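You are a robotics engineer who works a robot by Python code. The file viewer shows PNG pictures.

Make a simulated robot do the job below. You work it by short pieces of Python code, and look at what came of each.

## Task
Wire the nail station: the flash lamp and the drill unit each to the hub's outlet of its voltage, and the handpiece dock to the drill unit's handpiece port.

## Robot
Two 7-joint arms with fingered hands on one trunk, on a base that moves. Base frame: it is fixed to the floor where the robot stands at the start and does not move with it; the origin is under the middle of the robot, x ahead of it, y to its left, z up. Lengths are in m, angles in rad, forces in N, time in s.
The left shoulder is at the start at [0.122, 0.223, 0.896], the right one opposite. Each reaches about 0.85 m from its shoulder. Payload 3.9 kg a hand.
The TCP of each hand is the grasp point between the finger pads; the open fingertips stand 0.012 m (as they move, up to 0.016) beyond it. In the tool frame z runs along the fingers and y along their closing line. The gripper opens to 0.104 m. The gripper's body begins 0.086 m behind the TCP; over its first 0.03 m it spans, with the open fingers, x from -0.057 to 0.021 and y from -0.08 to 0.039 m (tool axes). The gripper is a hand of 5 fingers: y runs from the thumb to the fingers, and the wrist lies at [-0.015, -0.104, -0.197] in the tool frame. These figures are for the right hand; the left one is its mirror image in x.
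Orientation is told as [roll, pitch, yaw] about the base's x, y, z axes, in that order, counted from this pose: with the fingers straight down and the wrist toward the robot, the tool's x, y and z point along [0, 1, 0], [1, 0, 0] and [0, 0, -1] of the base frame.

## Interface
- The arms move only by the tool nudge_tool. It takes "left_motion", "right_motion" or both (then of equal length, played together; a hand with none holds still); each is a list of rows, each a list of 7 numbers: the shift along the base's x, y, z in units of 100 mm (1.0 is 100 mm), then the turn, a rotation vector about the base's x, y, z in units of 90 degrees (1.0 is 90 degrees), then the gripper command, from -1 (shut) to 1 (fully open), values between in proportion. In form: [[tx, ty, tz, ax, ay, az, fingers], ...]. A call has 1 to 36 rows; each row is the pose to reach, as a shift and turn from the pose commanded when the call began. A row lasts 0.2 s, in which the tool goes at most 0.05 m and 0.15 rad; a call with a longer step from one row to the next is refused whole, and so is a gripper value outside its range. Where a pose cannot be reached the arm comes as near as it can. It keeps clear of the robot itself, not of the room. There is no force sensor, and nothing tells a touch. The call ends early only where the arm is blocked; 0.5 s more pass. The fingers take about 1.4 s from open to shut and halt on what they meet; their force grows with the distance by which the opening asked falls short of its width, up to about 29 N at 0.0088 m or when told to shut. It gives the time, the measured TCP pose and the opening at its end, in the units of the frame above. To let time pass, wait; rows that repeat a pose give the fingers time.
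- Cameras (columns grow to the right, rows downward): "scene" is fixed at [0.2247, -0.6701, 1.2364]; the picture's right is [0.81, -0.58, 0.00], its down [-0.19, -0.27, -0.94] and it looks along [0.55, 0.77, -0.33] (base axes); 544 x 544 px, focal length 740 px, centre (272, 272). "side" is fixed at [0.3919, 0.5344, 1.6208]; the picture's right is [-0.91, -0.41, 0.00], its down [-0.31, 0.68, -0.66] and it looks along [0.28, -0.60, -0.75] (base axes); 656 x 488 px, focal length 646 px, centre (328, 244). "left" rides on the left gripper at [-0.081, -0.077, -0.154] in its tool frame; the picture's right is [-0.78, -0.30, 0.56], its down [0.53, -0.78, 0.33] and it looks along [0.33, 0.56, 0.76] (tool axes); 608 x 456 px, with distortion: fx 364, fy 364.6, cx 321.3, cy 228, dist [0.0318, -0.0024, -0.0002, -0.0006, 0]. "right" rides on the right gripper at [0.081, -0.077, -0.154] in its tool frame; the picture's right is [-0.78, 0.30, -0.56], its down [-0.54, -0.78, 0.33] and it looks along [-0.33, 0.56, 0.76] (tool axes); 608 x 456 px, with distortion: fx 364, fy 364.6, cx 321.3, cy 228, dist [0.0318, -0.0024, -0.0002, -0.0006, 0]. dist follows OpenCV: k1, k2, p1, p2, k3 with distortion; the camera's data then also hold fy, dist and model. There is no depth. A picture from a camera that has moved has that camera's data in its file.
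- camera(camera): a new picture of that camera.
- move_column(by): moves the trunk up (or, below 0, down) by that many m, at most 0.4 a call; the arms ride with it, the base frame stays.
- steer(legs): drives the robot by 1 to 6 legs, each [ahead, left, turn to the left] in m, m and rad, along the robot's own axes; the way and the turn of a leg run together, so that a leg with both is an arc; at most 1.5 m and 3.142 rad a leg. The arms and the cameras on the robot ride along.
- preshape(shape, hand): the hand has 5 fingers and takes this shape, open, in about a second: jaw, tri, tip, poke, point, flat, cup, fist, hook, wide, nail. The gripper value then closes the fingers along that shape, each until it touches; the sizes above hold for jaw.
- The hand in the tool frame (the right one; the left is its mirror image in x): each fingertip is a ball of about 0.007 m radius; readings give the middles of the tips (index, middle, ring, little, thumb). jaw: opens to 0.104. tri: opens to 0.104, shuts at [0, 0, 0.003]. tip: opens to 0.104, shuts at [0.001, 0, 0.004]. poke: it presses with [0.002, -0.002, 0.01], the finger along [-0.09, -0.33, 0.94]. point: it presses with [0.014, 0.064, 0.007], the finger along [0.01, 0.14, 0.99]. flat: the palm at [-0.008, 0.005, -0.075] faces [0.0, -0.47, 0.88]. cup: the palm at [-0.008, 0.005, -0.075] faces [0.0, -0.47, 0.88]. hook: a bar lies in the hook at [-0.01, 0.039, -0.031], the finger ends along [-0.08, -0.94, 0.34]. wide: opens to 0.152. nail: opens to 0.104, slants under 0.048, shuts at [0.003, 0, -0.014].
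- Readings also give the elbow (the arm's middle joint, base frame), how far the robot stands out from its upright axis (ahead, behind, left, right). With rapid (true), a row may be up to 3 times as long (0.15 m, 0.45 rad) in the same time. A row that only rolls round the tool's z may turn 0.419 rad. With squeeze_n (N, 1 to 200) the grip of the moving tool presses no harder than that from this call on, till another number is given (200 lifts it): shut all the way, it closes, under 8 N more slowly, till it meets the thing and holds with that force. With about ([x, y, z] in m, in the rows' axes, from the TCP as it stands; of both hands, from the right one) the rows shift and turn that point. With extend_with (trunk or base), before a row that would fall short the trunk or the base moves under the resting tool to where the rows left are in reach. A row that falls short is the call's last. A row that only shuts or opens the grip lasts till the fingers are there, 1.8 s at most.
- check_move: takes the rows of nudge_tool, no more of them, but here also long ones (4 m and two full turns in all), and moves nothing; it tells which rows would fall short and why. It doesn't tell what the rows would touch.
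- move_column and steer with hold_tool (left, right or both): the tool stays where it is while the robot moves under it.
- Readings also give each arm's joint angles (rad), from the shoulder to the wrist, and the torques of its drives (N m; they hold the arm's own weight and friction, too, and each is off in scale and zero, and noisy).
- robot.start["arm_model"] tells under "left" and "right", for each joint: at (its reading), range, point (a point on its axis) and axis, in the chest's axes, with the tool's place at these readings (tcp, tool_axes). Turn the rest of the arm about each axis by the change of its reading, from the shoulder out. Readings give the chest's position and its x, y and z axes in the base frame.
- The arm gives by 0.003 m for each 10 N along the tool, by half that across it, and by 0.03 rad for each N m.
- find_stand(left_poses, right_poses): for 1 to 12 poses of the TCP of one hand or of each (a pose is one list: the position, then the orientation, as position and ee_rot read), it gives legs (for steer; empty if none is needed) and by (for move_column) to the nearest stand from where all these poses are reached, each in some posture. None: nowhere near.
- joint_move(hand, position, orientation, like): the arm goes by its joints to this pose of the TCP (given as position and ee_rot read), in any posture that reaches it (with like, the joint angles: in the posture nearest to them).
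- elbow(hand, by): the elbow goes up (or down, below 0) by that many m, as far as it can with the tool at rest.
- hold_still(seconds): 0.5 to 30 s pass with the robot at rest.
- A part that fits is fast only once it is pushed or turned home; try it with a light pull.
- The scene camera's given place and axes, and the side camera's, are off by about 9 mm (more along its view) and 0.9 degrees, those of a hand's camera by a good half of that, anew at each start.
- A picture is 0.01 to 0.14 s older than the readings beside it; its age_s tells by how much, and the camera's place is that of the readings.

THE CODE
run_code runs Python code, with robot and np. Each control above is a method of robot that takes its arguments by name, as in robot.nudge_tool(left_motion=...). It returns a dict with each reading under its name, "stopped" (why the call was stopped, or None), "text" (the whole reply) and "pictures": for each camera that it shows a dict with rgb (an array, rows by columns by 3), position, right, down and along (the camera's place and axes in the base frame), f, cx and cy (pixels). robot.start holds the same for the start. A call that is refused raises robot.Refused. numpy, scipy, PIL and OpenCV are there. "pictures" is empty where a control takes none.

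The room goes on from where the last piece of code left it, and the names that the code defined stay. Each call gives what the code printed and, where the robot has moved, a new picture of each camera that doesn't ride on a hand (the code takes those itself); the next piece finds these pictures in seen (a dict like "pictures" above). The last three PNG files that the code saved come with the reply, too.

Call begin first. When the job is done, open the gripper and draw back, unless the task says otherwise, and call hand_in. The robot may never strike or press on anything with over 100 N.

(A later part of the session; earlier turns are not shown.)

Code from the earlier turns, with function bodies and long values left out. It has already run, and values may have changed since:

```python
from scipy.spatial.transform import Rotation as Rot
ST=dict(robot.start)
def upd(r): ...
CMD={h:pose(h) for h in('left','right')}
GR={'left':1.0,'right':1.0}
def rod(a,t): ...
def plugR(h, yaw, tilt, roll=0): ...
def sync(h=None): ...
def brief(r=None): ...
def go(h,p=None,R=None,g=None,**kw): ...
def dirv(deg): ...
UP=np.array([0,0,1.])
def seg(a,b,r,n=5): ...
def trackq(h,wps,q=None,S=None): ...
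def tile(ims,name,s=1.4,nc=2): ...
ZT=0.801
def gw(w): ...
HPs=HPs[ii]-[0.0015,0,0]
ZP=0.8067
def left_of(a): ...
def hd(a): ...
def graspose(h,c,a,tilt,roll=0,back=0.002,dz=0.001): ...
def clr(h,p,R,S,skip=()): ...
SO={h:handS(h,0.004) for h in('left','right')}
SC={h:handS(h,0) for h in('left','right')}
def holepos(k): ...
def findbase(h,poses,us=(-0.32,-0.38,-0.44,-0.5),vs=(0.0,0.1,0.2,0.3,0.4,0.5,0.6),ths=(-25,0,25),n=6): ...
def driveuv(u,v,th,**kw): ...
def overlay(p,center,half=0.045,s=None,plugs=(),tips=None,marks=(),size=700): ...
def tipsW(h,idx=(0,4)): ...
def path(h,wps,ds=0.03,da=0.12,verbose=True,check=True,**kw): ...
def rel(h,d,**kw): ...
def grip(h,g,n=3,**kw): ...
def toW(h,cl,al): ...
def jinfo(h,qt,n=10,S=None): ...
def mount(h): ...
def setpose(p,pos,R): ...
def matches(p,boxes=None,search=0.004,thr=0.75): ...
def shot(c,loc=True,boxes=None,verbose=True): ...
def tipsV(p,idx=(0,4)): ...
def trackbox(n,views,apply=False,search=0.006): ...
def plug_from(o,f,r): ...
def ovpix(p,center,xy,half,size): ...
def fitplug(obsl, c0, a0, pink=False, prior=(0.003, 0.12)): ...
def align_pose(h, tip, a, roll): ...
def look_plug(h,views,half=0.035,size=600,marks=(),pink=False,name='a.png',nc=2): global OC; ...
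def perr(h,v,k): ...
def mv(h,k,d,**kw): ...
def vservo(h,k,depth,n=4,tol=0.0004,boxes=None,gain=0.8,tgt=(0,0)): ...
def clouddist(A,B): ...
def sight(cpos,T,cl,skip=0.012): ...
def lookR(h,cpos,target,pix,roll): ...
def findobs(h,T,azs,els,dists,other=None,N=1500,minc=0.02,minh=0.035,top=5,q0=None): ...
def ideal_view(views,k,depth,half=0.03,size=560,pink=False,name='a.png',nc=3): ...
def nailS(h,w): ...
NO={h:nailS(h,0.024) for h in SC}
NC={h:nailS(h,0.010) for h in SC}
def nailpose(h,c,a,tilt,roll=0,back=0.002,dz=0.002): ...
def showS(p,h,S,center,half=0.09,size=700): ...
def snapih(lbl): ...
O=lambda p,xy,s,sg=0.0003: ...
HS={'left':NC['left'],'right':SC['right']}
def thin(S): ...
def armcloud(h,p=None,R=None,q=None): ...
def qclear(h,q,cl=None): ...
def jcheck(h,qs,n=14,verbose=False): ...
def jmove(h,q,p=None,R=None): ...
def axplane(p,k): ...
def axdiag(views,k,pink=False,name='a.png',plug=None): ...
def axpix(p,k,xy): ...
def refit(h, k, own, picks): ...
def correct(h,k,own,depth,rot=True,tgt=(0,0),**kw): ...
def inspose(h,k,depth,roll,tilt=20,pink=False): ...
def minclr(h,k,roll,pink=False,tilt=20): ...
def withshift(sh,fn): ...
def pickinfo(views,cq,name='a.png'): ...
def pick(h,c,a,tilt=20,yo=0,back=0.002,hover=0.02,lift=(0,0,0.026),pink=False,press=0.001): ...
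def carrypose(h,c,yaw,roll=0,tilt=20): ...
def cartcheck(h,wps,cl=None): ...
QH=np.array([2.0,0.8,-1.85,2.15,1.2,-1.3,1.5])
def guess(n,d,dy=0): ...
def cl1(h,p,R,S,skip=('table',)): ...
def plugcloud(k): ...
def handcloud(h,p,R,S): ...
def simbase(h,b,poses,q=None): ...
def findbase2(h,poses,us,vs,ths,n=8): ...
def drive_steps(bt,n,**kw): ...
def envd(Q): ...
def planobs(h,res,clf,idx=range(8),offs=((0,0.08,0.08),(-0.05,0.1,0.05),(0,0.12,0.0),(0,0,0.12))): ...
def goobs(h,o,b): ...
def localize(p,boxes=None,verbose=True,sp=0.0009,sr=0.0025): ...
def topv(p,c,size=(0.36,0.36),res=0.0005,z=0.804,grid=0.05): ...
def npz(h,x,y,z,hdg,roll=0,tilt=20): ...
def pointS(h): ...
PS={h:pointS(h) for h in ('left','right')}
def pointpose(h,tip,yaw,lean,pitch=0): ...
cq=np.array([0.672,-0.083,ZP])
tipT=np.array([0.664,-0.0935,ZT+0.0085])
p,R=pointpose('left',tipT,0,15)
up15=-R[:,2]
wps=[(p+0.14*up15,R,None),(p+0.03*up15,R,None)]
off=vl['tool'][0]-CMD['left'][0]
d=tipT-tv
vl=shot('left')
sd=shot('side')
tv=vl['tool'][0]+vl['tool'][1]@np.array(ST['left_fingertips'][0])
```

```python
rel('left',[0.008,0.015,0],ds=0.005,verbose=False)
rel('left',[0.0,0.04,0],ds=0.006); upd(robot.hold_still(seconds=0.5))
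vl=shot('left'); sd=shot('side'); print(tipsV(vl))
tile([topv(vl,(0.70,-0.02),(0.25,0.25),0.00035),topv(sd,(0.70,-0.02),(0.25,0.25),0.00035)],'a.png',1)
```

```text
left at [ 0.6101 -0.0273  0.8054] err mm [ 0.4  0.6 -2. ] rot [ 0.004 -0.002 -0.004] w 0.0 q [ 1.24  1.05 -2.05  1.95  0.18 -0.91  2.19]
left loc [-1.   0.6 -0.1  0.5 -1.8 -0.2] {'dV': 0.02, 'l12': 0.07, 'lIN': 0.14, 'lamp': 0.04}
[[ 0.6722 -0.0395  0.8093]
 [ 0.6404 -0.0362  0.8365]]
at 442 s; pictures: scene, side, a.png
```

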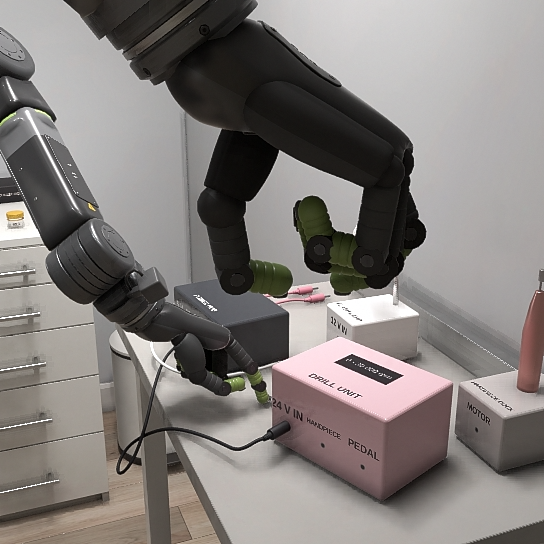

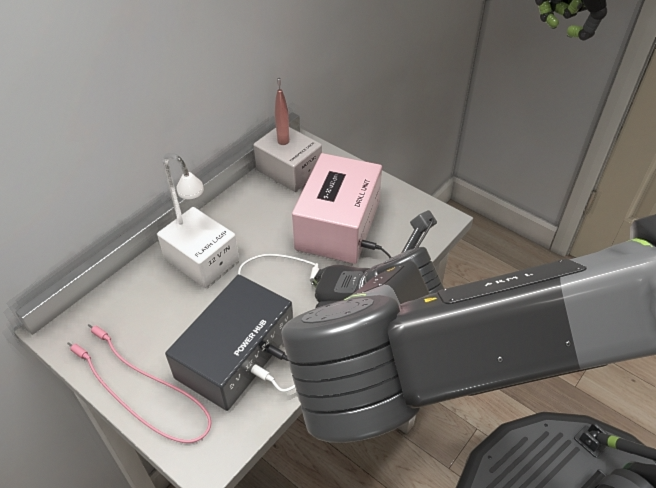

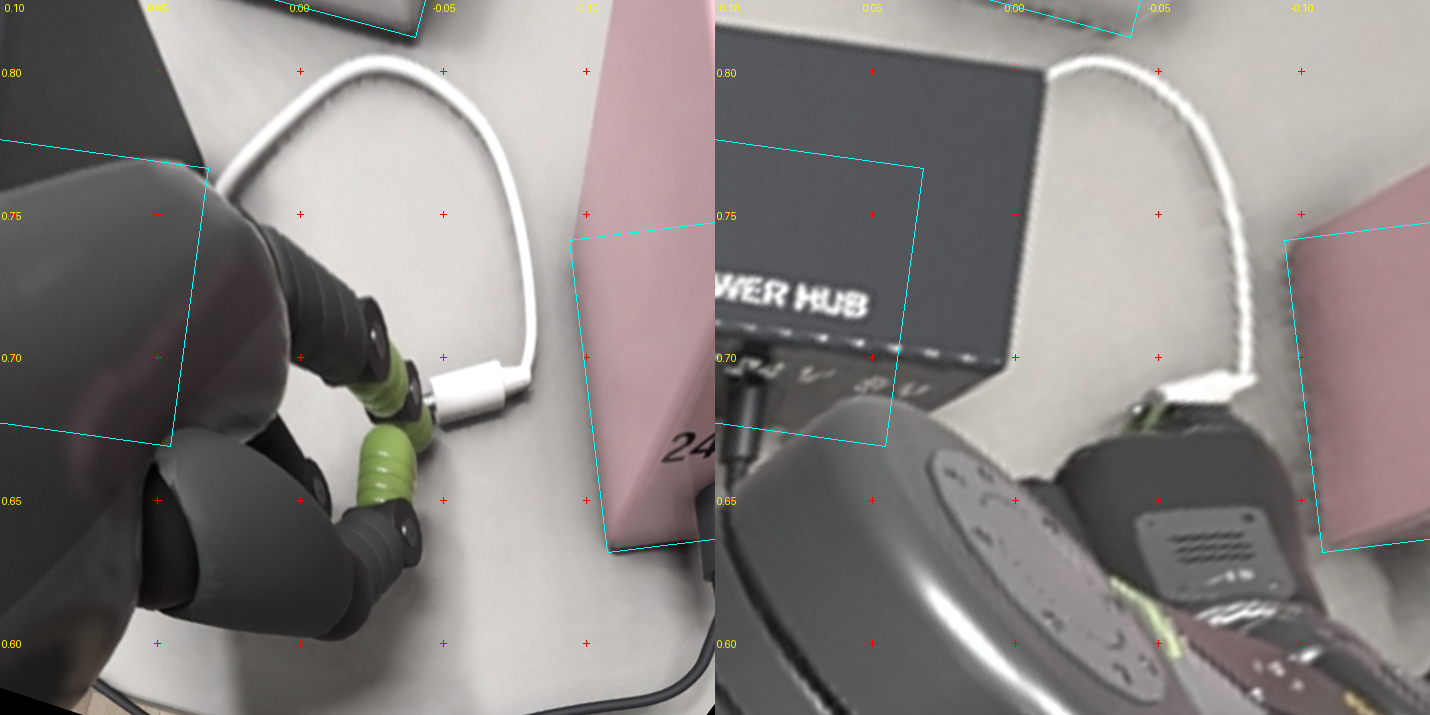

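```python
rel('left',[-0.002,0,0.02],ds=0.007,verbose=False)
rel('left',[0,0,0.10],verbose=False)
r=upd(robot.preshape(shape='tip',hand='left')); sync(); GR['left']=1
grip('left',gw(0.024),n=2); HS['left']=SO['left']
vl=shot('left'); sd=shot('side')
tile([topv(vl,(0.70,-0.02),(0.25,0.25),0.00035),topv(sd,(0.70,-0.02),(0.25,0.25),0.00035)],'b.png',1)
cq=np.array([0.685,-0.06,ZP]); pickinfo([vl,sd],cq)
```

```text
left at [ 0.6096 -0.0262  0.9267] err mm [0. 0. 0.] rot [0. 0. 0.] w 0.0227 q [ 1.52  1.22 -2.    2.2   0.51 -1.04  1.93]
left loc [-1.1  1.6 -0.3  1.8  0.1 -0.4] {'dH': 0.15, 'dSL': 0.11, 'dSR': 0.06, 'dD': 0.07, 'l12': 0.04, 'lIN': 0.03, 'lF': 0.03, 'lL': 0.04, 'kH': 0.1, 'dhp': 0.13, 'lamp': 0.03}
at 447 s; pictures: scene, side, b.png, a.png
```

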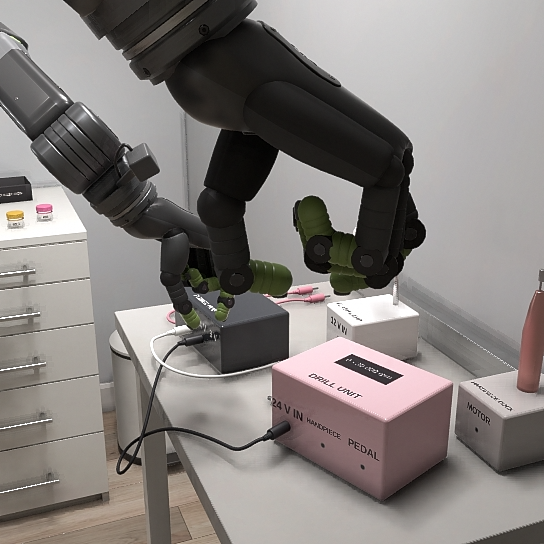

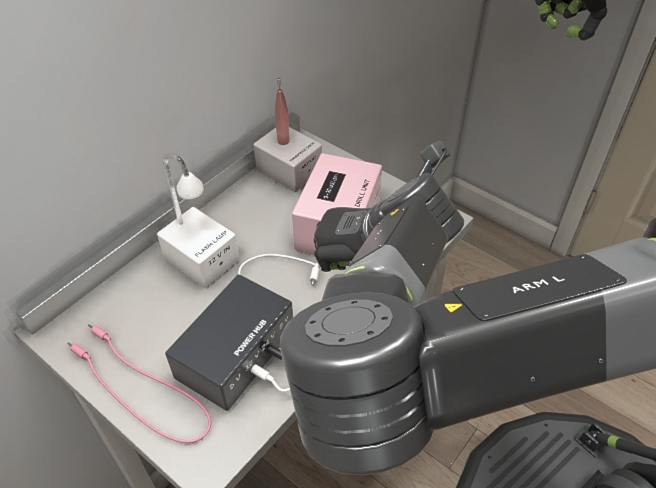

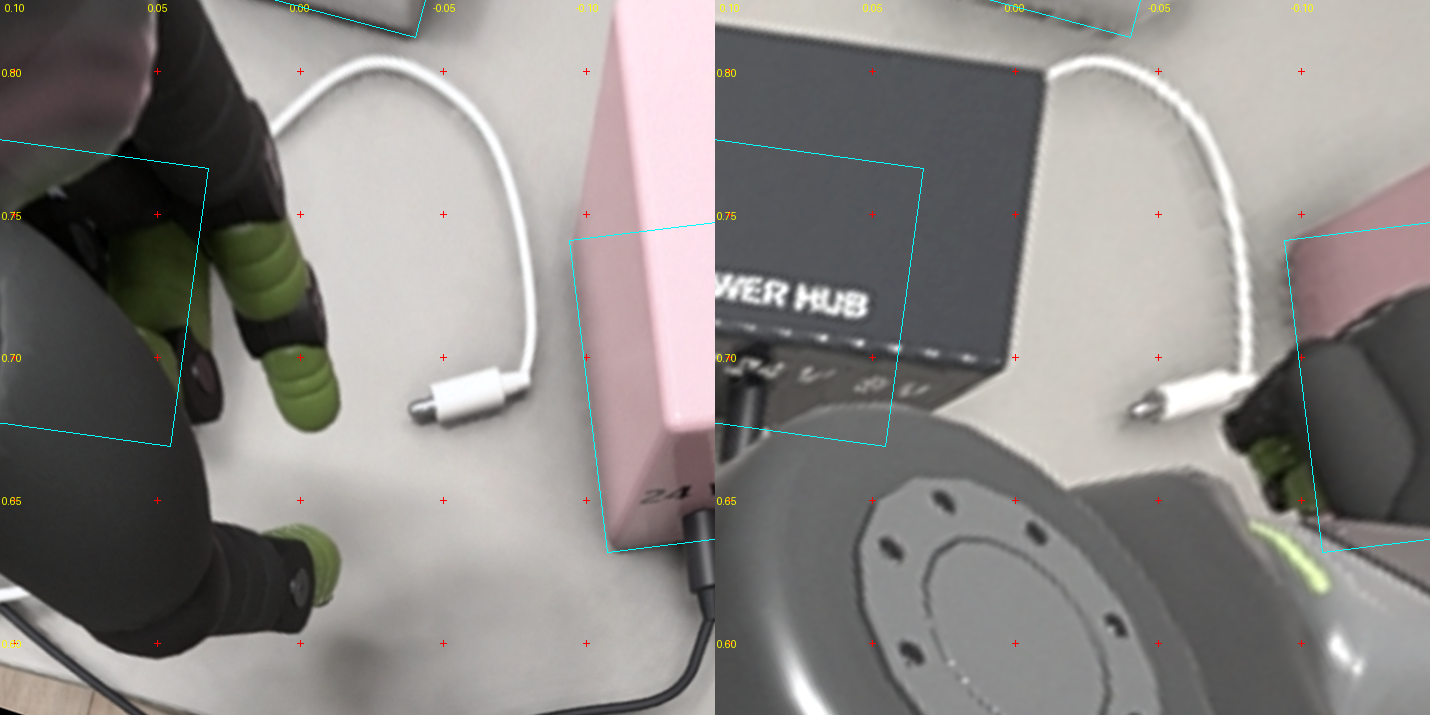

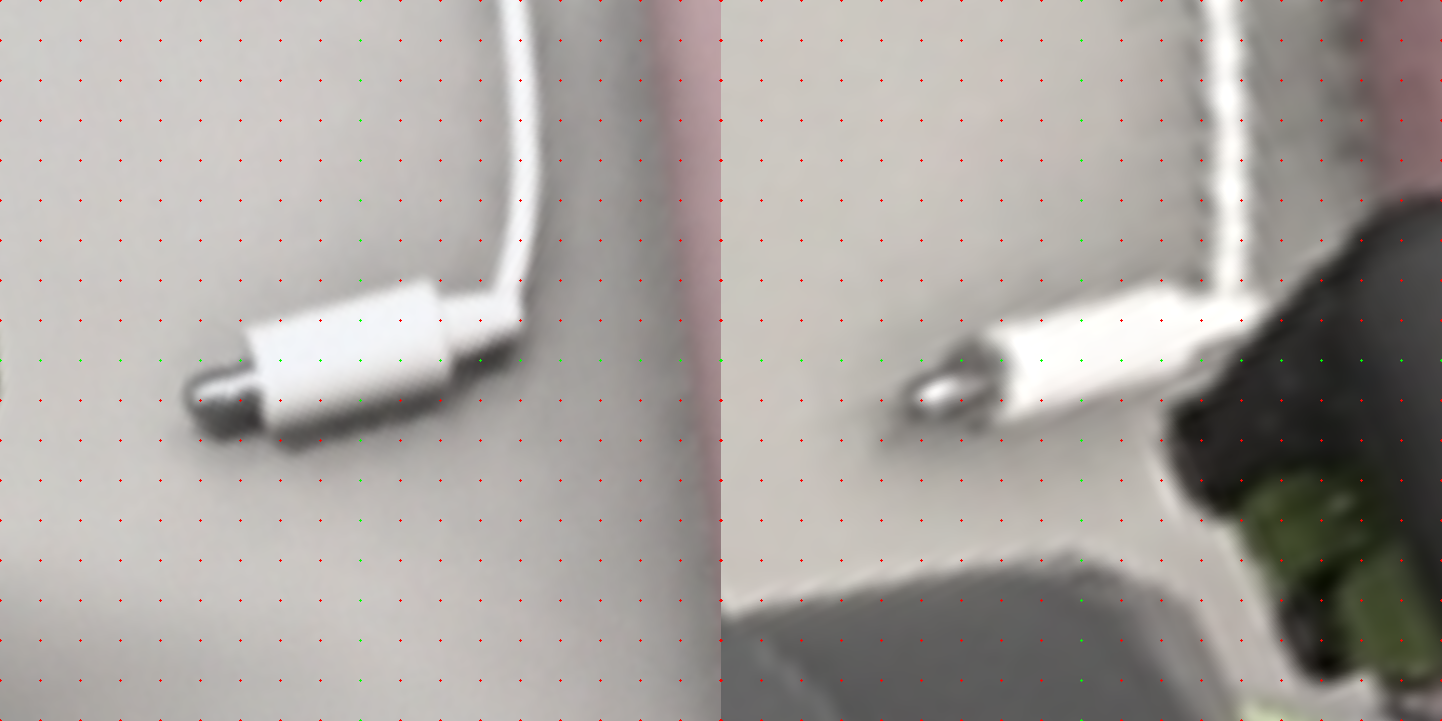

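```python
c2,a2=plug_from(cq,(256,377),(443,328)); print(c2,hd(a2))
print('left tip rev',clr('left',*graspose('left',c2,-a2,4,-2,back=0),SO['left'],('table',)))
for (x,y) in ((0.68,-0.02),(0.68,-0.01),(0.66,-0.02),(0.70,-0.02)):
    print((x,y),[(hg,clr('right',*npz('right',x,y,ZP,hg),NO['right'],('table',))) for hg in (20,40,60,80)], clr('left',*graspose('left',np.array([x,y,ZP]),dirv(240),4,-2,back=0),SO['left'],('table',)),'/',clr('left',*graspose('left',np.array([x,y,ZP]),dirv(220),4,-2,back=0),SO['left'],('table',)))
seqR=[npz('right',0.68,-0.02,0.9,60),npz('right',0.68,-0.02,ZP,50),npz('right',0.72,-0.02,0.84,10,5),inspose('right','lamp',-0.004,13),inspose('right','lamp',0.012,13)]
res=findbase('right',seqR,us=(-0.33,-0.38,-0.44),vs=(0.4,0.5,0.6,0.7,0.8),ths=(-30,-15,0,15),n=10)
```

```text
[ 0.6859 -0.0587  0.8067] 104.68321975239614
left tip rev drill 20 hub 37
(0.68, -0.02) [(20, 'hub 15 drill 22'), (40, 'drill 18 hub 28'), (60, 'drill 4 hub 43'), (80, 'drill -2 hub 57')] hub 15 drill 52 / hub 23 drill 43
(0.68, -0.01) [(20, 'hub 6 drill 32'), (40, 'hub 20 drill 27'), (60, 'drill 14 hub 35'), (80, 'drill 8 hub 47')] hub 5 drill 62 / hub 13 drill 53
(0.66, -0.02) [(20, 'drill 24 hub 26'), (40, 'drill 21 hub 41'), (60, 'drill 7 hub 56'), (80, 'drill 0 hub 60')] hub 18 drill 54 / hub 25 drill 46
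(0.7, -0.02) [(20, 'hub 9 drill 19'), (40, 'drill 15 hub 23'), (60, 'drill 2 hub 36'), (80, 'drill -5 hub 51')] hub 12 drill 49 / hub 20 drill 41
0.6 (-0.33, 0.7, -15) [ 1.1   0.28 -1.39  0.91  0.64 -1.25  2.26]
0.58 (-0.38, 0.7, 0) [ 1.13  0.55 -1.48  0.97  0.78 -1.22  2.36]
0.52 (-0.33, 0.6, -15) [ 1.09  0.12 -1.43  0.92  0.61 -1.36  2.4 ]
0.52 (-0.44, 0.7, 15) [ 1.2   0.8  -1.68  0.94  0.99 -1.1   2.42]
0.52 (-0.33, 0.8, 0) [ 0.9   0.8  -1.13  1.16  0.64 -1.22  2.2 ]
0.45 (-0.38, 0.6, 0) [ 1.14  0.38 -1.51  0.97  0.75 -1.33  2.5 ]
0.43 (-0.33, 0.7, 0) [ 1.13  0.71 -1.58  1.27  0.78 -1.27  2.53]
0.39 (-0.38, 0.5, 0) [ 1.13  0.15 -1.48  0.83  0.7  -1.41  2.56]
0.39 (-0.44, 0.6, 15) [ 1.2   0.64 -1.65  0.96  0.94 -1.23  2.56]
0.36 (-0.44, 0.4, 15) [ 1.18  0.07 -1.49  0.45  0.81 -1.33  2.55]
at 447 s; pictures: none, as the robot has not moved
```

```python
cN=np.array([0.665,-0.010,ZP]); hN=65
print(clr('right',*npz('right',*cN,hN),NO['right'],('table',)), clr('left',*graspose('left',cN,dirv(hN+180),4,-2,back=0),SO['left'],('table',)))
pg,Rg=graspose('left',c2,-a2,4,-2,back=0); pe,Re=graspose('left',cN,dirv(hN+180),4,-2,back=0)
print(cartcheck('left',[(pg+[0,0,0.09],Rg,None),(pg+[0,0,0.02],Rg,None)]), trackq('left',[(pg+[0,0,0.09],Rg,None),(pg+[0,0,0.02],Rg,None),(pe+[0,0,0.02],Re,None)],S=SO['left']))
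path('left',[(pg+[0,0,0.09],Rg,None)]); path('left',[(pg+[0,0,0.02],Rg,None)],ds=0.015); upd(robot.hold_still(seconds=0.5))
v=shot('left'); off=v['tool'][0]-CMD['left'][0]; print(off*1000); offz=off[2]; off[2]=0
go('left',pg-off,Rg,ds=0.005); upd(robot.hold_still(seconds=0.5))
v=shot('left'); print(tipsV(v),tipsW('left'))
tile([overlay(v,c2,plugs=[(c2,a2)],tips=tipsV(v),half=0.04)],'a.png',1,1)
```

```text
drill 14 hub 47 hub 5 drill 65
((0.014628757647888405, 'table'), np.float64(0.0), array([ 1.39,  0.78, -2.  ,  1.65,  0.68, -1.14,  2.03])) (array([ 1.4945,  1.0468, -2.1869,  1.7547,  0.5886, -0.563 ,  1.4389]), np.float64(2.208325613763019e-05), (0.0054492296960177555, 'hub'), np.float64(0.37868992441256966))
left at [ 0.683  -0.0595  0.9006] err mm [-3.  -1.  -0.1] rot [-0.003  0.003  0.002] w 0.0247 q [ 1.51  0.85 -1.95  1.79  0.78 -1.25  1.96]
left at [ 0.6849 -0.059   0.8309] err mm [-1.1 -0.5  0.2] rot [-0.001 -0.     0.001] w 0.0247 q [ 1.37  0.79 -1.98  1.67  0.66 -1.15  2.04]
left loc [-1.2  1.5  0.9  0.  -0.7 -0.3] {'dSL': 0.02, 'l12': 0.14, 'lIN': 0.09, 'lF': 0.05, 'lL': 0.15, 'lamp': 0.01}
[-2.5763  1.731  -0.3092]
left at [ 0.6861 -0.0598  0.8127] err mm [-2.5  0.4  2. ] rot [-0.001 -0.001  0.005] w 0.0248 q [ 1.33  0.76 -1.98  1.61  0.64 -1.12  2.05]
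left loc [-1.5  0.7  0.8  0.6 -0.4 -0.2] {'dSL': 0.01, 'l12': 0.14, 'lIN': 0.08, 'lF': 0.06, 'lL': 0.15, 'lamp': 0.01}
[[ 0.7042 -0.0545  0.8077]
 [ 0.6671 -0.0631  0.8102]] [[ 0.7034 -0.0559  0.8083]
 [ 0.6663 -0.0645  0.8108]]
at 452 s; pictures: scene, side, a.png
```

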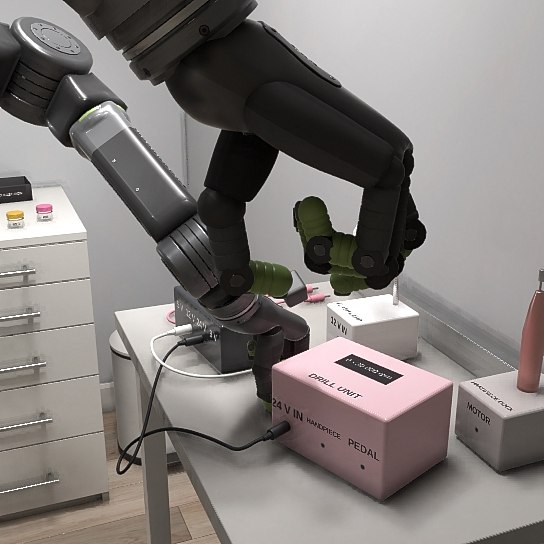

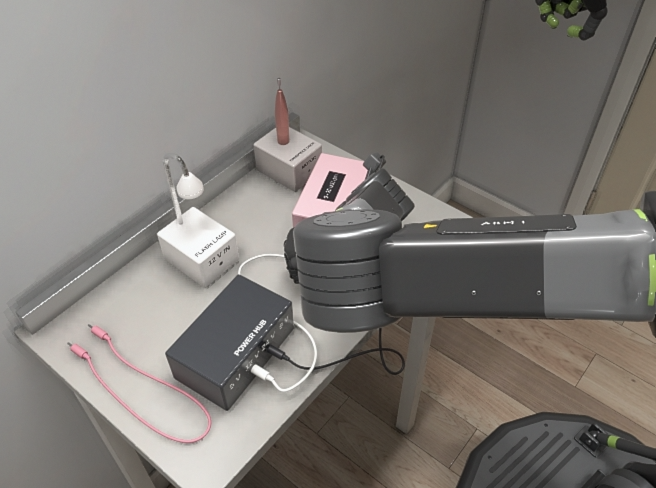

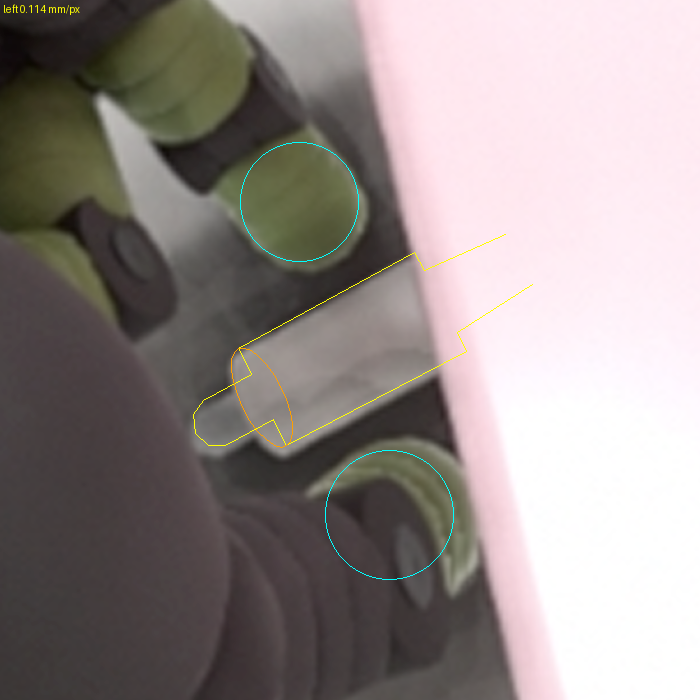

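```python
cN=np.array([0.660,-0.012,ZP])
pe,Re=graspose('left',cN,dirv(hN+180),4,-2,back=0); print(clr('left',pe,Re,SO['left'],('table',)))
pm,Rm=graspose('left',np.array([0.664,-0.035,ZP]),dirv(270),4,-2,back=0)
grip('left',-1,squeeze_n=6)
if ST['left_grip_width']>0.006:
    path('left',[(CMD['left'][0]+[0,0,0.004],None,None),(pm-off+[0,0,0.004],Rm,None),(pe-off+[0,0,0.004],Re,None),(pe-off,Re,None)],ds=0.008,da=0.1)
    grip('left',gw(0.024),n=2)
    rel('left',[0,0,0.02],ds=0.007,verbose=False); rel('left',[0,-0.01,0.09])
vl=shot('left'); sd=shot('side')
tile([topv(vl,(0.70,-0.02),(0.25,0.25),0.00035),topv(sd,(0.70,-0.02),(0.25,0.25),0.00035)],'b.png',1)
```

```text
hub 7 drill 64
left at [ 0.6872 -0.061   0.8137] err mm [-1.4 -0.8  3. ] rot [-0.003 -0.004  0.005] w 0.0057 q [ 1.33  0.76 -1.98  1.61  0.64 -1.12  2.05]
left loc [-1.5  1.2  1.   1.  -0.2 -0.2] {'dSL': 0.02, 'l12': 0.21, 'lIN': 0.08, 'lF': 0.03, 'lL': 0.1, 'lamp': 0.02}
at 453 s; pictures: scene, side, b.png
```

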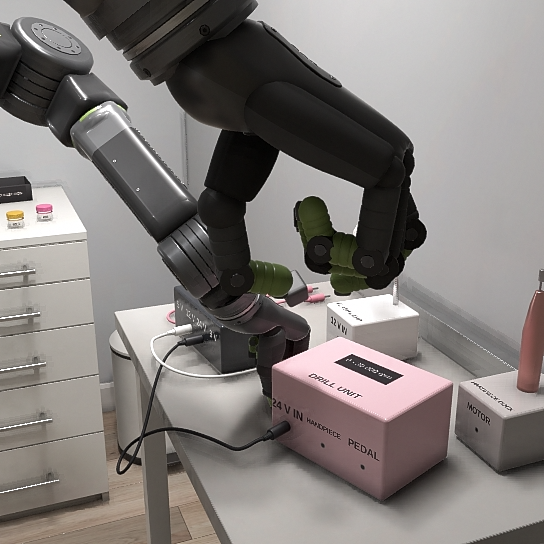

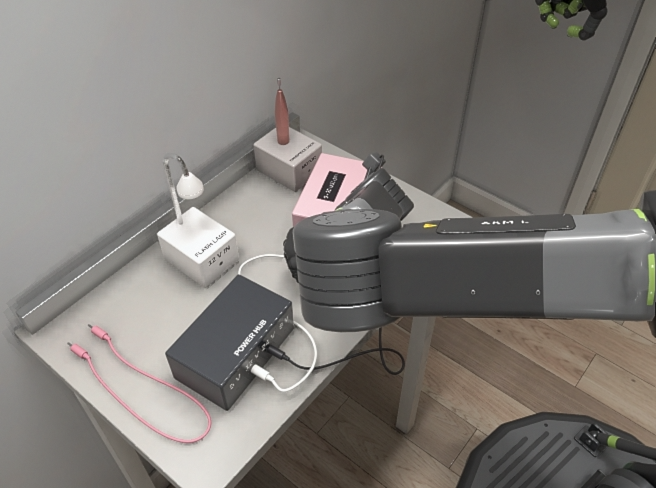

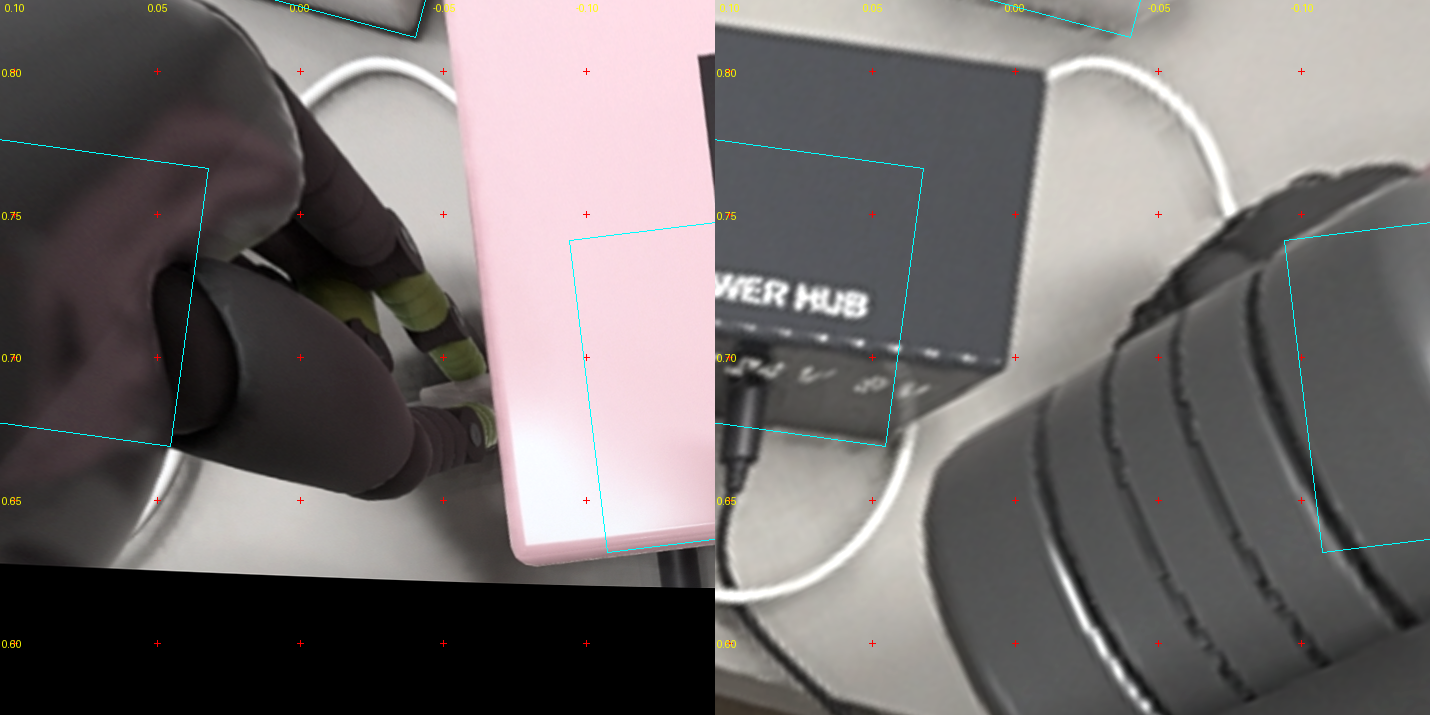

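```python
print(ST['left_fingertips'],tipsV(vl))
tile([overlay(vl,c2,plugs=[(c2,a2)],tips=tipsV(vl),half=0.03)],'a.png',1,1)
```

```text
[[-0.0014, 0.0101, 0.0038], [0.0089, -0.0032, -0.0525], [0.0249, -0.0068, -0.0613], [0.0347, -0.008, -0.0665], [-0.0006, -0.0125, 0.0028]] [[ 0.6979 -0.0581  0.8084]
 [ 0.6759 -0.0631  0.81  ]]
at 453 s; pictures: a.png
```

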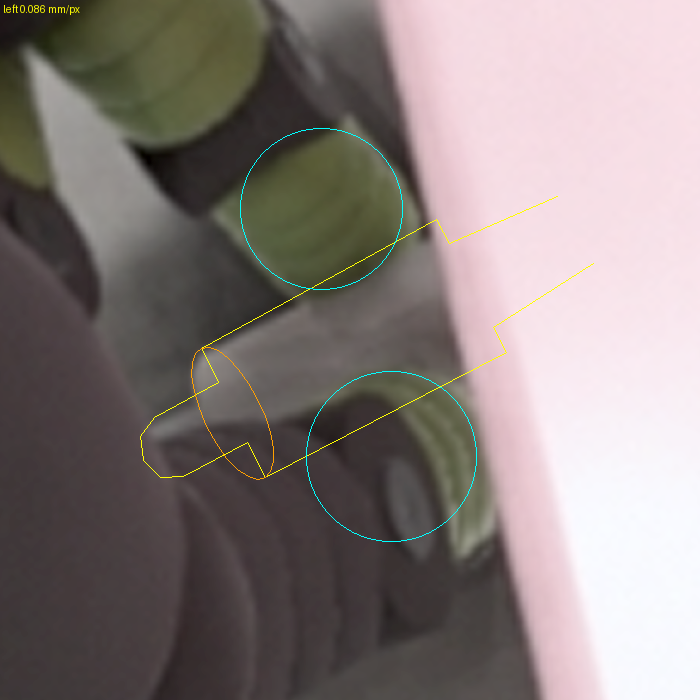

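```python
path('left',[(CMD['left'][0]+[0,0,0.0015],None,None),(pm-off+[0,0,0.0015],Rm,None),(pe-off+[0,0,0.0015],Re,None)],ds=0.008,da=0.1)
grip('left',gw(0.024),n=2)
rel('left',[0,0,0.02],ds=0.007,verbose=False); rel('left',[0,-0.01,0.09])
vl=shot('left'); sd=shot('side')
tile([topv(vl,(0.70,-0.02),(0.25,0.25),0.00035),topv(sd,(0.70,-0.02),(0.25,0.25),0.00035)],'b.png',1)
```

```text
left at [ 0.6608 -0.0163  0.8127] err mm [-2.  -2.7  0.5] rot [-0.005  0.    -0.001] w 0.0043 q [ 1.44  1.02 -2.18  1.73  0.5  -0.55  1.53]
left at [ 0.6605 -0.0156  0.8147] err mm [-2.3 -2.   2.5] rot [-0.006 -0.001  0.003] w 0.0258 q [ 1.44  1.02 -2.18  1.73  0.5  -0.55  1.53]
left at [ 0.6622 -0.0246  0.9224] err mm [-0.6 -1.   0.2] rot [-0.003  0.001  0.003] w 0.0214 q [ 1.68  1.13 -2.12  1.92  0.84 -0.74  1.23]
left loc [-0.6  1.8  0.2  2.1  1.8 -0. ] {'h9': 0.23, 'hH': 0.18, 'dH': 0.24, 'dSL': 0.15, 'dSR': 0.24, 'dD': 0.09, 'dU': 0.1, 'dhp': 0.09, 'dped': 1.25}
at 460 s; pictures: scene, side, b.png
```

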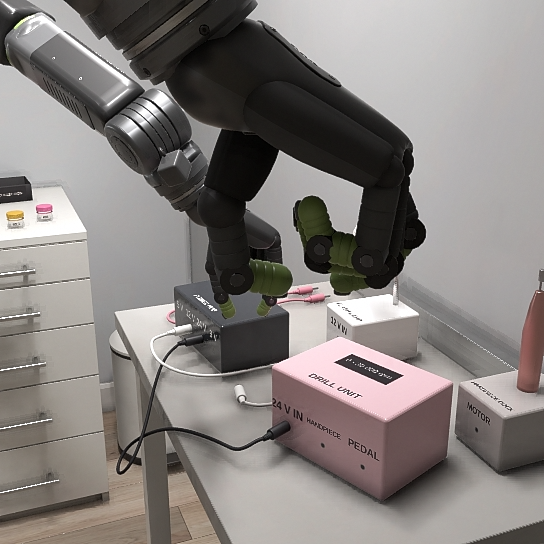

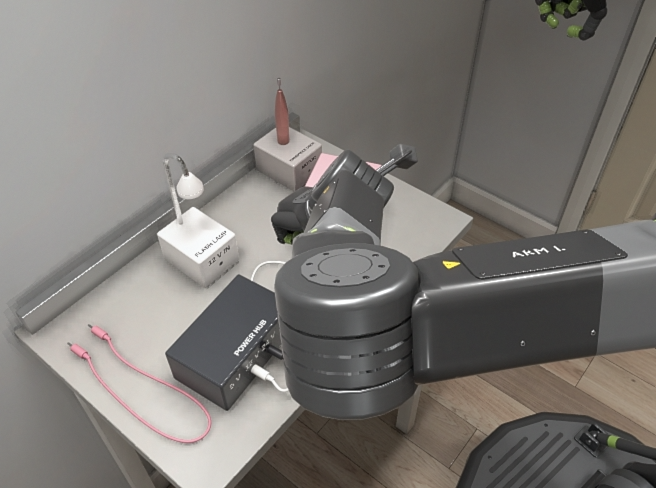

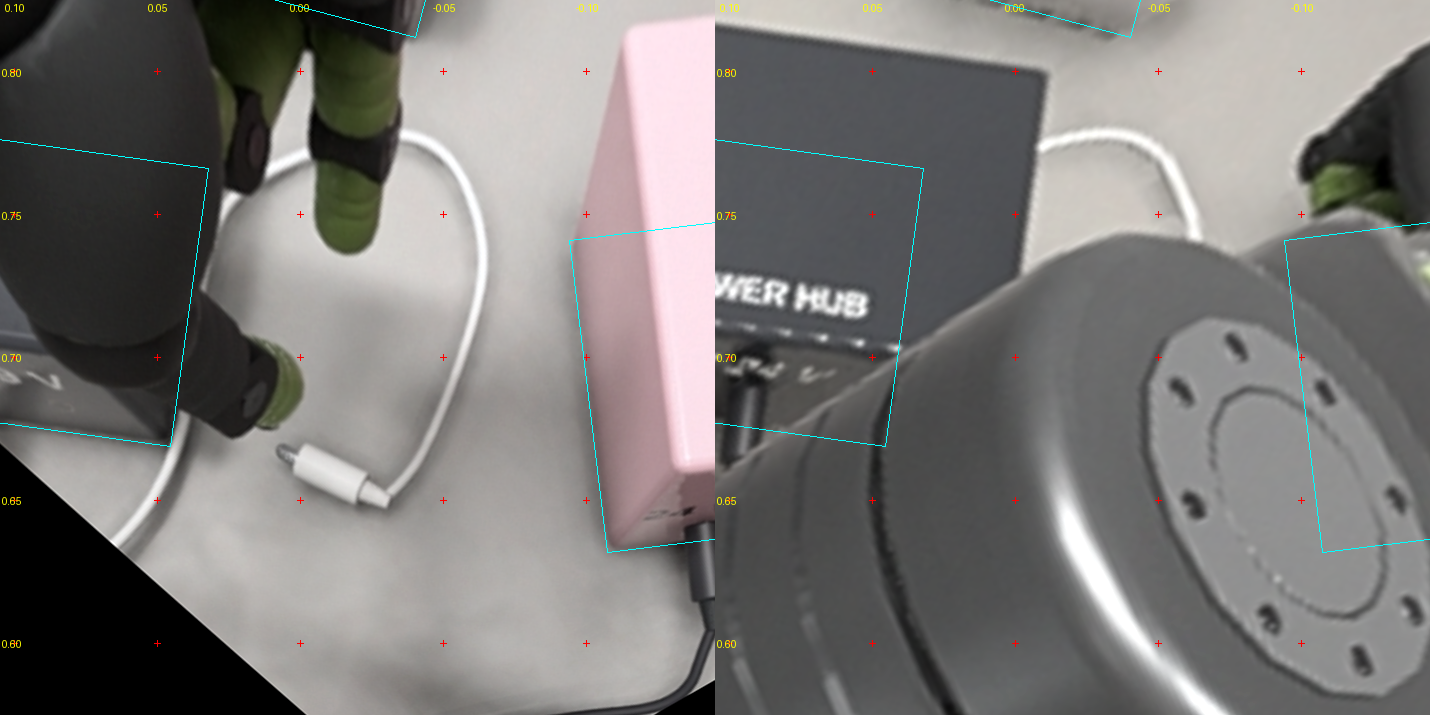

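```python
cq=np.array([0.658,-0.011,ZP]); vl0=vl
grip('left',gw(0.008),n=1,verbose=False); HS['left']=SC['left']
rel('left',[-0.03,0,0.08])
c=jcheck('left',[np.array(ST['left_joint angles']),np.array(QH)]); print(c)
assert c[0]>0.04
jmove('left',QH)
driveuv(-0.36,0.68,-10)
sc=shot('scene'); sd=shot('side')
for n in ('hub','drill','lamp'): trackbox(n,[sc])
pickinfo([vl0,sd],cq)
```

```text
left at [ 0.63   -0.0243  1.0026] err mm [-2.8 -0.7  0.4] rot [-0.005  0.001  0.004] w 0.0062 q [ 1.84  1.23 -2.06  2.11  0.99 -0.93  1.15]
(0.06814958794772259, 'other')
jmove None [ 0.0004 -0.0008  0.0007] [ 1.96  0.81 -1.8   2.15  1.19 -1.34  1.49]
base [0.3083, 0.4542, -0.422] stopped None stands [0.498, 0.321, 0.517, 0.514]
hub moved by mm,mm,deg [-0.03 -0.05 -0.02] n [4] rms px 0.02 from start [-14.   14.8] 0.4
drill moved by mm,mm,deg [-0.04 -0.05  0.03] n [9] rms px 0.05 from start [0.3 0.2] -0.2
lamp moved by mm,mm,deg [ 0.06 -0.02 -0.1 ] n [3] rms px 0.06 from start [ 0.1 -0. ] -0.1
at 468 s; pictures: scene, side, a.png
```

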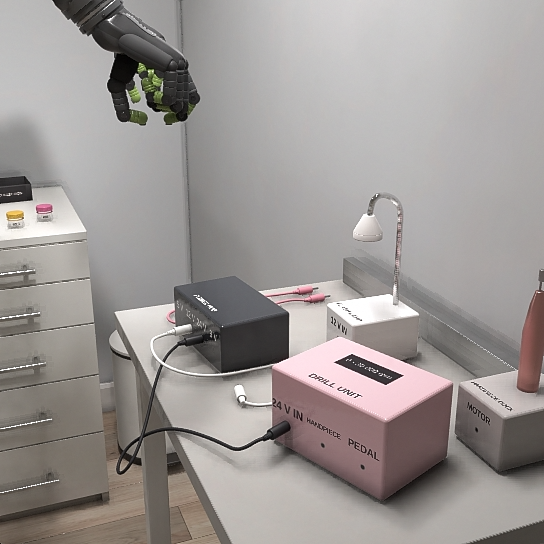

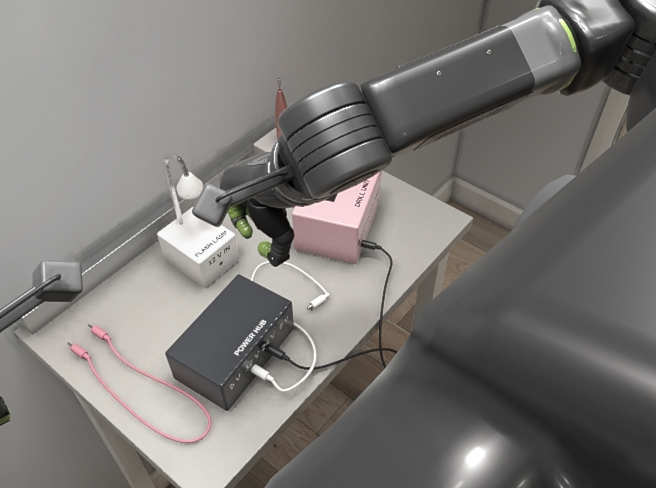

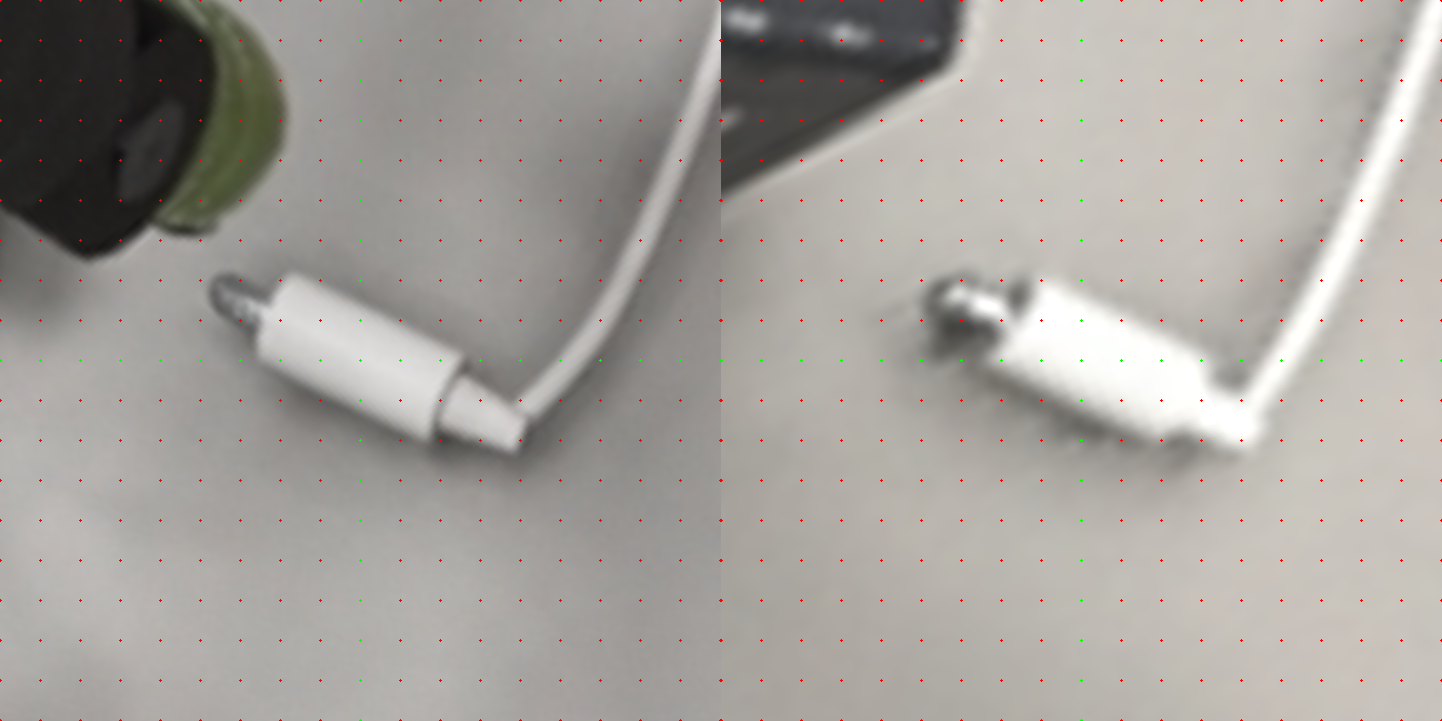

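```python
c2,a2=plug_from(cq,(275,314),(448,398)); print(c2,hd(a2))
pg,Rg=nailpose('right',c2,a2,20)
ROLL=14
pi_,Ri_=inspose('right','lamp',-0.006,ROLL)
wp=[(pg+[0,0,0.10],Rg,None),(pg+[0,0,0.02],Rg,None),(pg+[0,0,0.026],Rg,None)]
print(cartcheck('right',wp))
way=[npz('right',0.68,-0.012,0.835,35,3),npz('right',0.71,-0.015,0.835,5,8),npz('right',0.75,-0.008,0.834,-12,ROLL),(pi_,Ri_)]
q,ee,w_,mg=trackq('right',wp)
print(q,ee,w_,mg)
pp,RR=wp[-1][:2]
for p,R in way:
    for s in (0.33,0.66,1):
        rv=Rot.from_matrix(R@RR.T).as_rotvec(); p1=pp+(p-pp)*s; R1=Rot.from_rotvec(rv*s).as_matrix()@RR
        print(np.round(p1,3),clr('right',p1,R1,NC['right']))
    pp,RR=p,R
qf,ee,w_,mg=trackq('right',wp+[(p,R,None) for p,R in way],S=NC['right']); print(qf,ee,w_,mg)
clf=armcloud('right',pi_,Ri_,qf)
X,ah=holepos('lamp')
res=findobs('left',X-0.006*ah,(80,100),(0,14),(0.12,0.3),other=clf,N=2500)
```

```text
[ 0.6585 -0.0112  0.8067] 64.10114879310501
((0.011895919004352527, 'drill'), np.float64(0.0001), array([ 1.25,  0.98, -1.94,  1.5 ,  0.82, -0.26,  1.27]))
[ 1.2524  0.9789 -1.9389  1.5039  0.8206 -0.2646  1.2734] 0.00010506791635878894 (-0.01564340149331504, 'table') 0.6267012720427765
[ 0.666 -0.011  0.821] drill 17 table 26
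[ 0.673 -0.011  0.822] drill 22 table 27
[ 0.68  -0.011  0.823] hub 21 table 28
[ 0.69  -0.012  0.823] hub 14 table 27
[ 0.7   -0.012  0.823] hub 9 table 26
[ 0.71  -0.013  0.823] hub 6 drill 26
[ 0.724 -0.01   0.823] hub 2 table 24
[ 0.737 -0.007  0.822] hub -1 table 23
[ 0.751 -0.005  0.822] hub -5 table 22
[ 0.765 -0.001  0.821] hub -11 table 21
[0.779 0.002 0.82 ] hub -2 table 20
[0.794 0.006 0.819] hub 8 table 19
[ 1.0856  0.3531 -1.4105  0.9458  0.6745 -1.258   2.3281] 0.00010506791635878894 (-0.0106861860638403, 'hub') 0.6738437022326473
[356, 1986, 108, 0, 37] 13
az 96 el 7 d 0.26 roll 82 [388.  54.] [0.8939 0.1056 0.9175] [ 1.3  -0.02 -2.31  0.79 -1.22 -0.61  1.72] (0.032958390256798, 'table') 0.04 0.25
az 92 el 13 d 0.26 roll 63 [374.  55.] [0.9206 0.1023 0.8926] [ 0.98 -0.1  -0.89  0.43 -1.01  0.39  0.42] (0.05705355131255752, 'hub') 0.069 0.3
az 94 el 4 d 0.28 roll 71 [465. 186.] [0.8495 0.1145 0.9152] [ 1.2   0.03 -2.21  0.59 -2.08 -0.89  2.56] (0.02119440820907635, 'table') 0.043 0.36
az 89 el 11 d 0.27 roll 80 [446. 100.] [0.8834 0.0999 0.9361] [ 1.28  0.02 -2.22  0.65 -1.97 -0.67  2.37] (0.051890129679538176, 'table') 0.039 0.35
az 97 el 8 d 0.29 roll 72 [373. 148.] [0.8672 0.1147 0.8922] [ 1.25  0.09 -2.07  0.83 -1.93 -0.4   2.23] (0.030776017068565913, 'hub') 0.043 0.49
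at 468 s; pictures: none, as the robot has not moved
```

```python
l=left_of(ah)
def cmin(h,p,R,S,skip=('table',)):
    Q=p+S[:,:3]@R.T; d={k:float((v-S[:,3]).min()) for k,v in envd(Q).items() if k not in skip}; k=min(d,key=d.get); return d[k],k
for up in (0,0.015):
    print('up',up)
    for dep in (-0.004,-0.01,-0.02,-0.03,-0.045,-0.06,-0.08,-0.1):
        row=[]
        for lat in (0,-0.01,-0.02,-0.03,-0.04):
            p,R=inspose('right','lamp',dep,ROLL); c=cmin('right',p+lat*l+up*UP,R,NC['right']); row.append('%4.0f %-7s'%(c[0]*1000,c[1]))
        print(dep,' '.join(row))
```

```text
up 0
-0.004    8 hub       11 hub       11 hub       11 lamparm   11 lamparm
-0.01    6 hub        5 hub        6 hub       11 hub       14 drill  
-0.02   -2 hub       -3 hub       -2 hub        5 hub        9 drill  
-0.03   -9 hub      -10 hub       -5 hub        3 hub        9 drill  
-0.045  -21 hub      -16 hub       -7 hub        2 hub       11 hub    
-0.06  -27 hub      -18 hub       -9 hub        0 hub        9 hub    
-0.08  -30 hub      -21 hub      -11 hub       -2 hub        7 hub    
-0.1  -32 hub      -23 hub      -14 hub       -4 hub        5 hub    
up 0.015
-0.004    9 hub       18 hub       18 hub       20 lamp      17 drill  
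-0.01    8 hub       12 hub       12 hub       16 hub       14 drill  
-0.02    3 hub        2 hub        3 hub       10 hub        9 drill  
-0.03   -6 hub       -7 hub       -4 hub        6 hub        9 drill  
-0.045  -17 hub      -16 hub       -6 hub        4 hub       14 hub    
-0.06  -23 hub      -17 hub       -8 hub        2 hub       12 hub    
-0.08  -23 hub      -20 hub      -10 hub       -1 hub        9 hub    
-0.1  -23 hub      -22 hub      -13 hub       -3 hub        7 hub
at 468 s; pictures: none, as the robot has not moved
```

```python
grip('right',gw(0.024),n=1,verbose=False); HS['right']=NO['right']
path('right',[(pg+[0,0,0.10],Rg,None)])
v2=pick('right',c2,a2,lift=(0,0,0.024))
brief()
```

```text
right at [ 0.6577 -0.0101  0.8931] err mm [-1.   0.8 -1.2] rot [-0.002  0.    -0.002] w 0.0235 q [ 1.42  1.07 -1.95  1.67  0.98 -0.4   1.15]
clear drill 14 hub 50
right at [ 0.6591 -0.0093  0.8126] err mm [ 0.4  1.6 -1.7] rot [ 0.002 -0.001 -0.003] w 0.0235 q [ 1.21  0.98 -1.9   1.5   0.78 -0.28  1.29]
offset [-1.1  0.9 -0.9]
right at [ 0.6588 -0.0122  0.7948] err mm [-0.9 -0.5  1.5] rot [-0.001 -0.002 -0.004] w 0.024 q [ 1.16  0.94 -1.88  1.44  0.76 -0.24  1.3 ]
[[ 0.6746 -0.0234  0.8074]
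 [ 0.6385 -0.0058  0.8088]]
right at [ 0.6586 -0.0122  0.7943] err mm [-1.1 -0.5  1. ] rot [-0.     0.    -0.004] w 0.0087 q [ 1.16  0.94 -1.88  1.44  0.75 -0.24  1.3 ]
right at [ 0.6592 -0.0108  0.8159] err mm [-0.5  0.9 -1.4] rot [-0.     0.    -0.004] w 0.0062 q [ 1.22  0.98 -1.9   1.5   0.8  -0.28  1.27]
t 477.5 stopped None
  left [0.7665 0.4045 1.116 ] [-0.046  0.007 -0.362] w 0.0062 q [ 1.96   0.81  -1.796  2.159  1.187 -1.337  1.494]
  right [ 0.6594 -0.0107  0.8161] [ 0.349  0.    -0.456] w 0.0062 q [ 1.22   0.977 -1.895  1.504  0.801 -0.281  1.272]
at 477 s; pictures: scene, side, a.png
```

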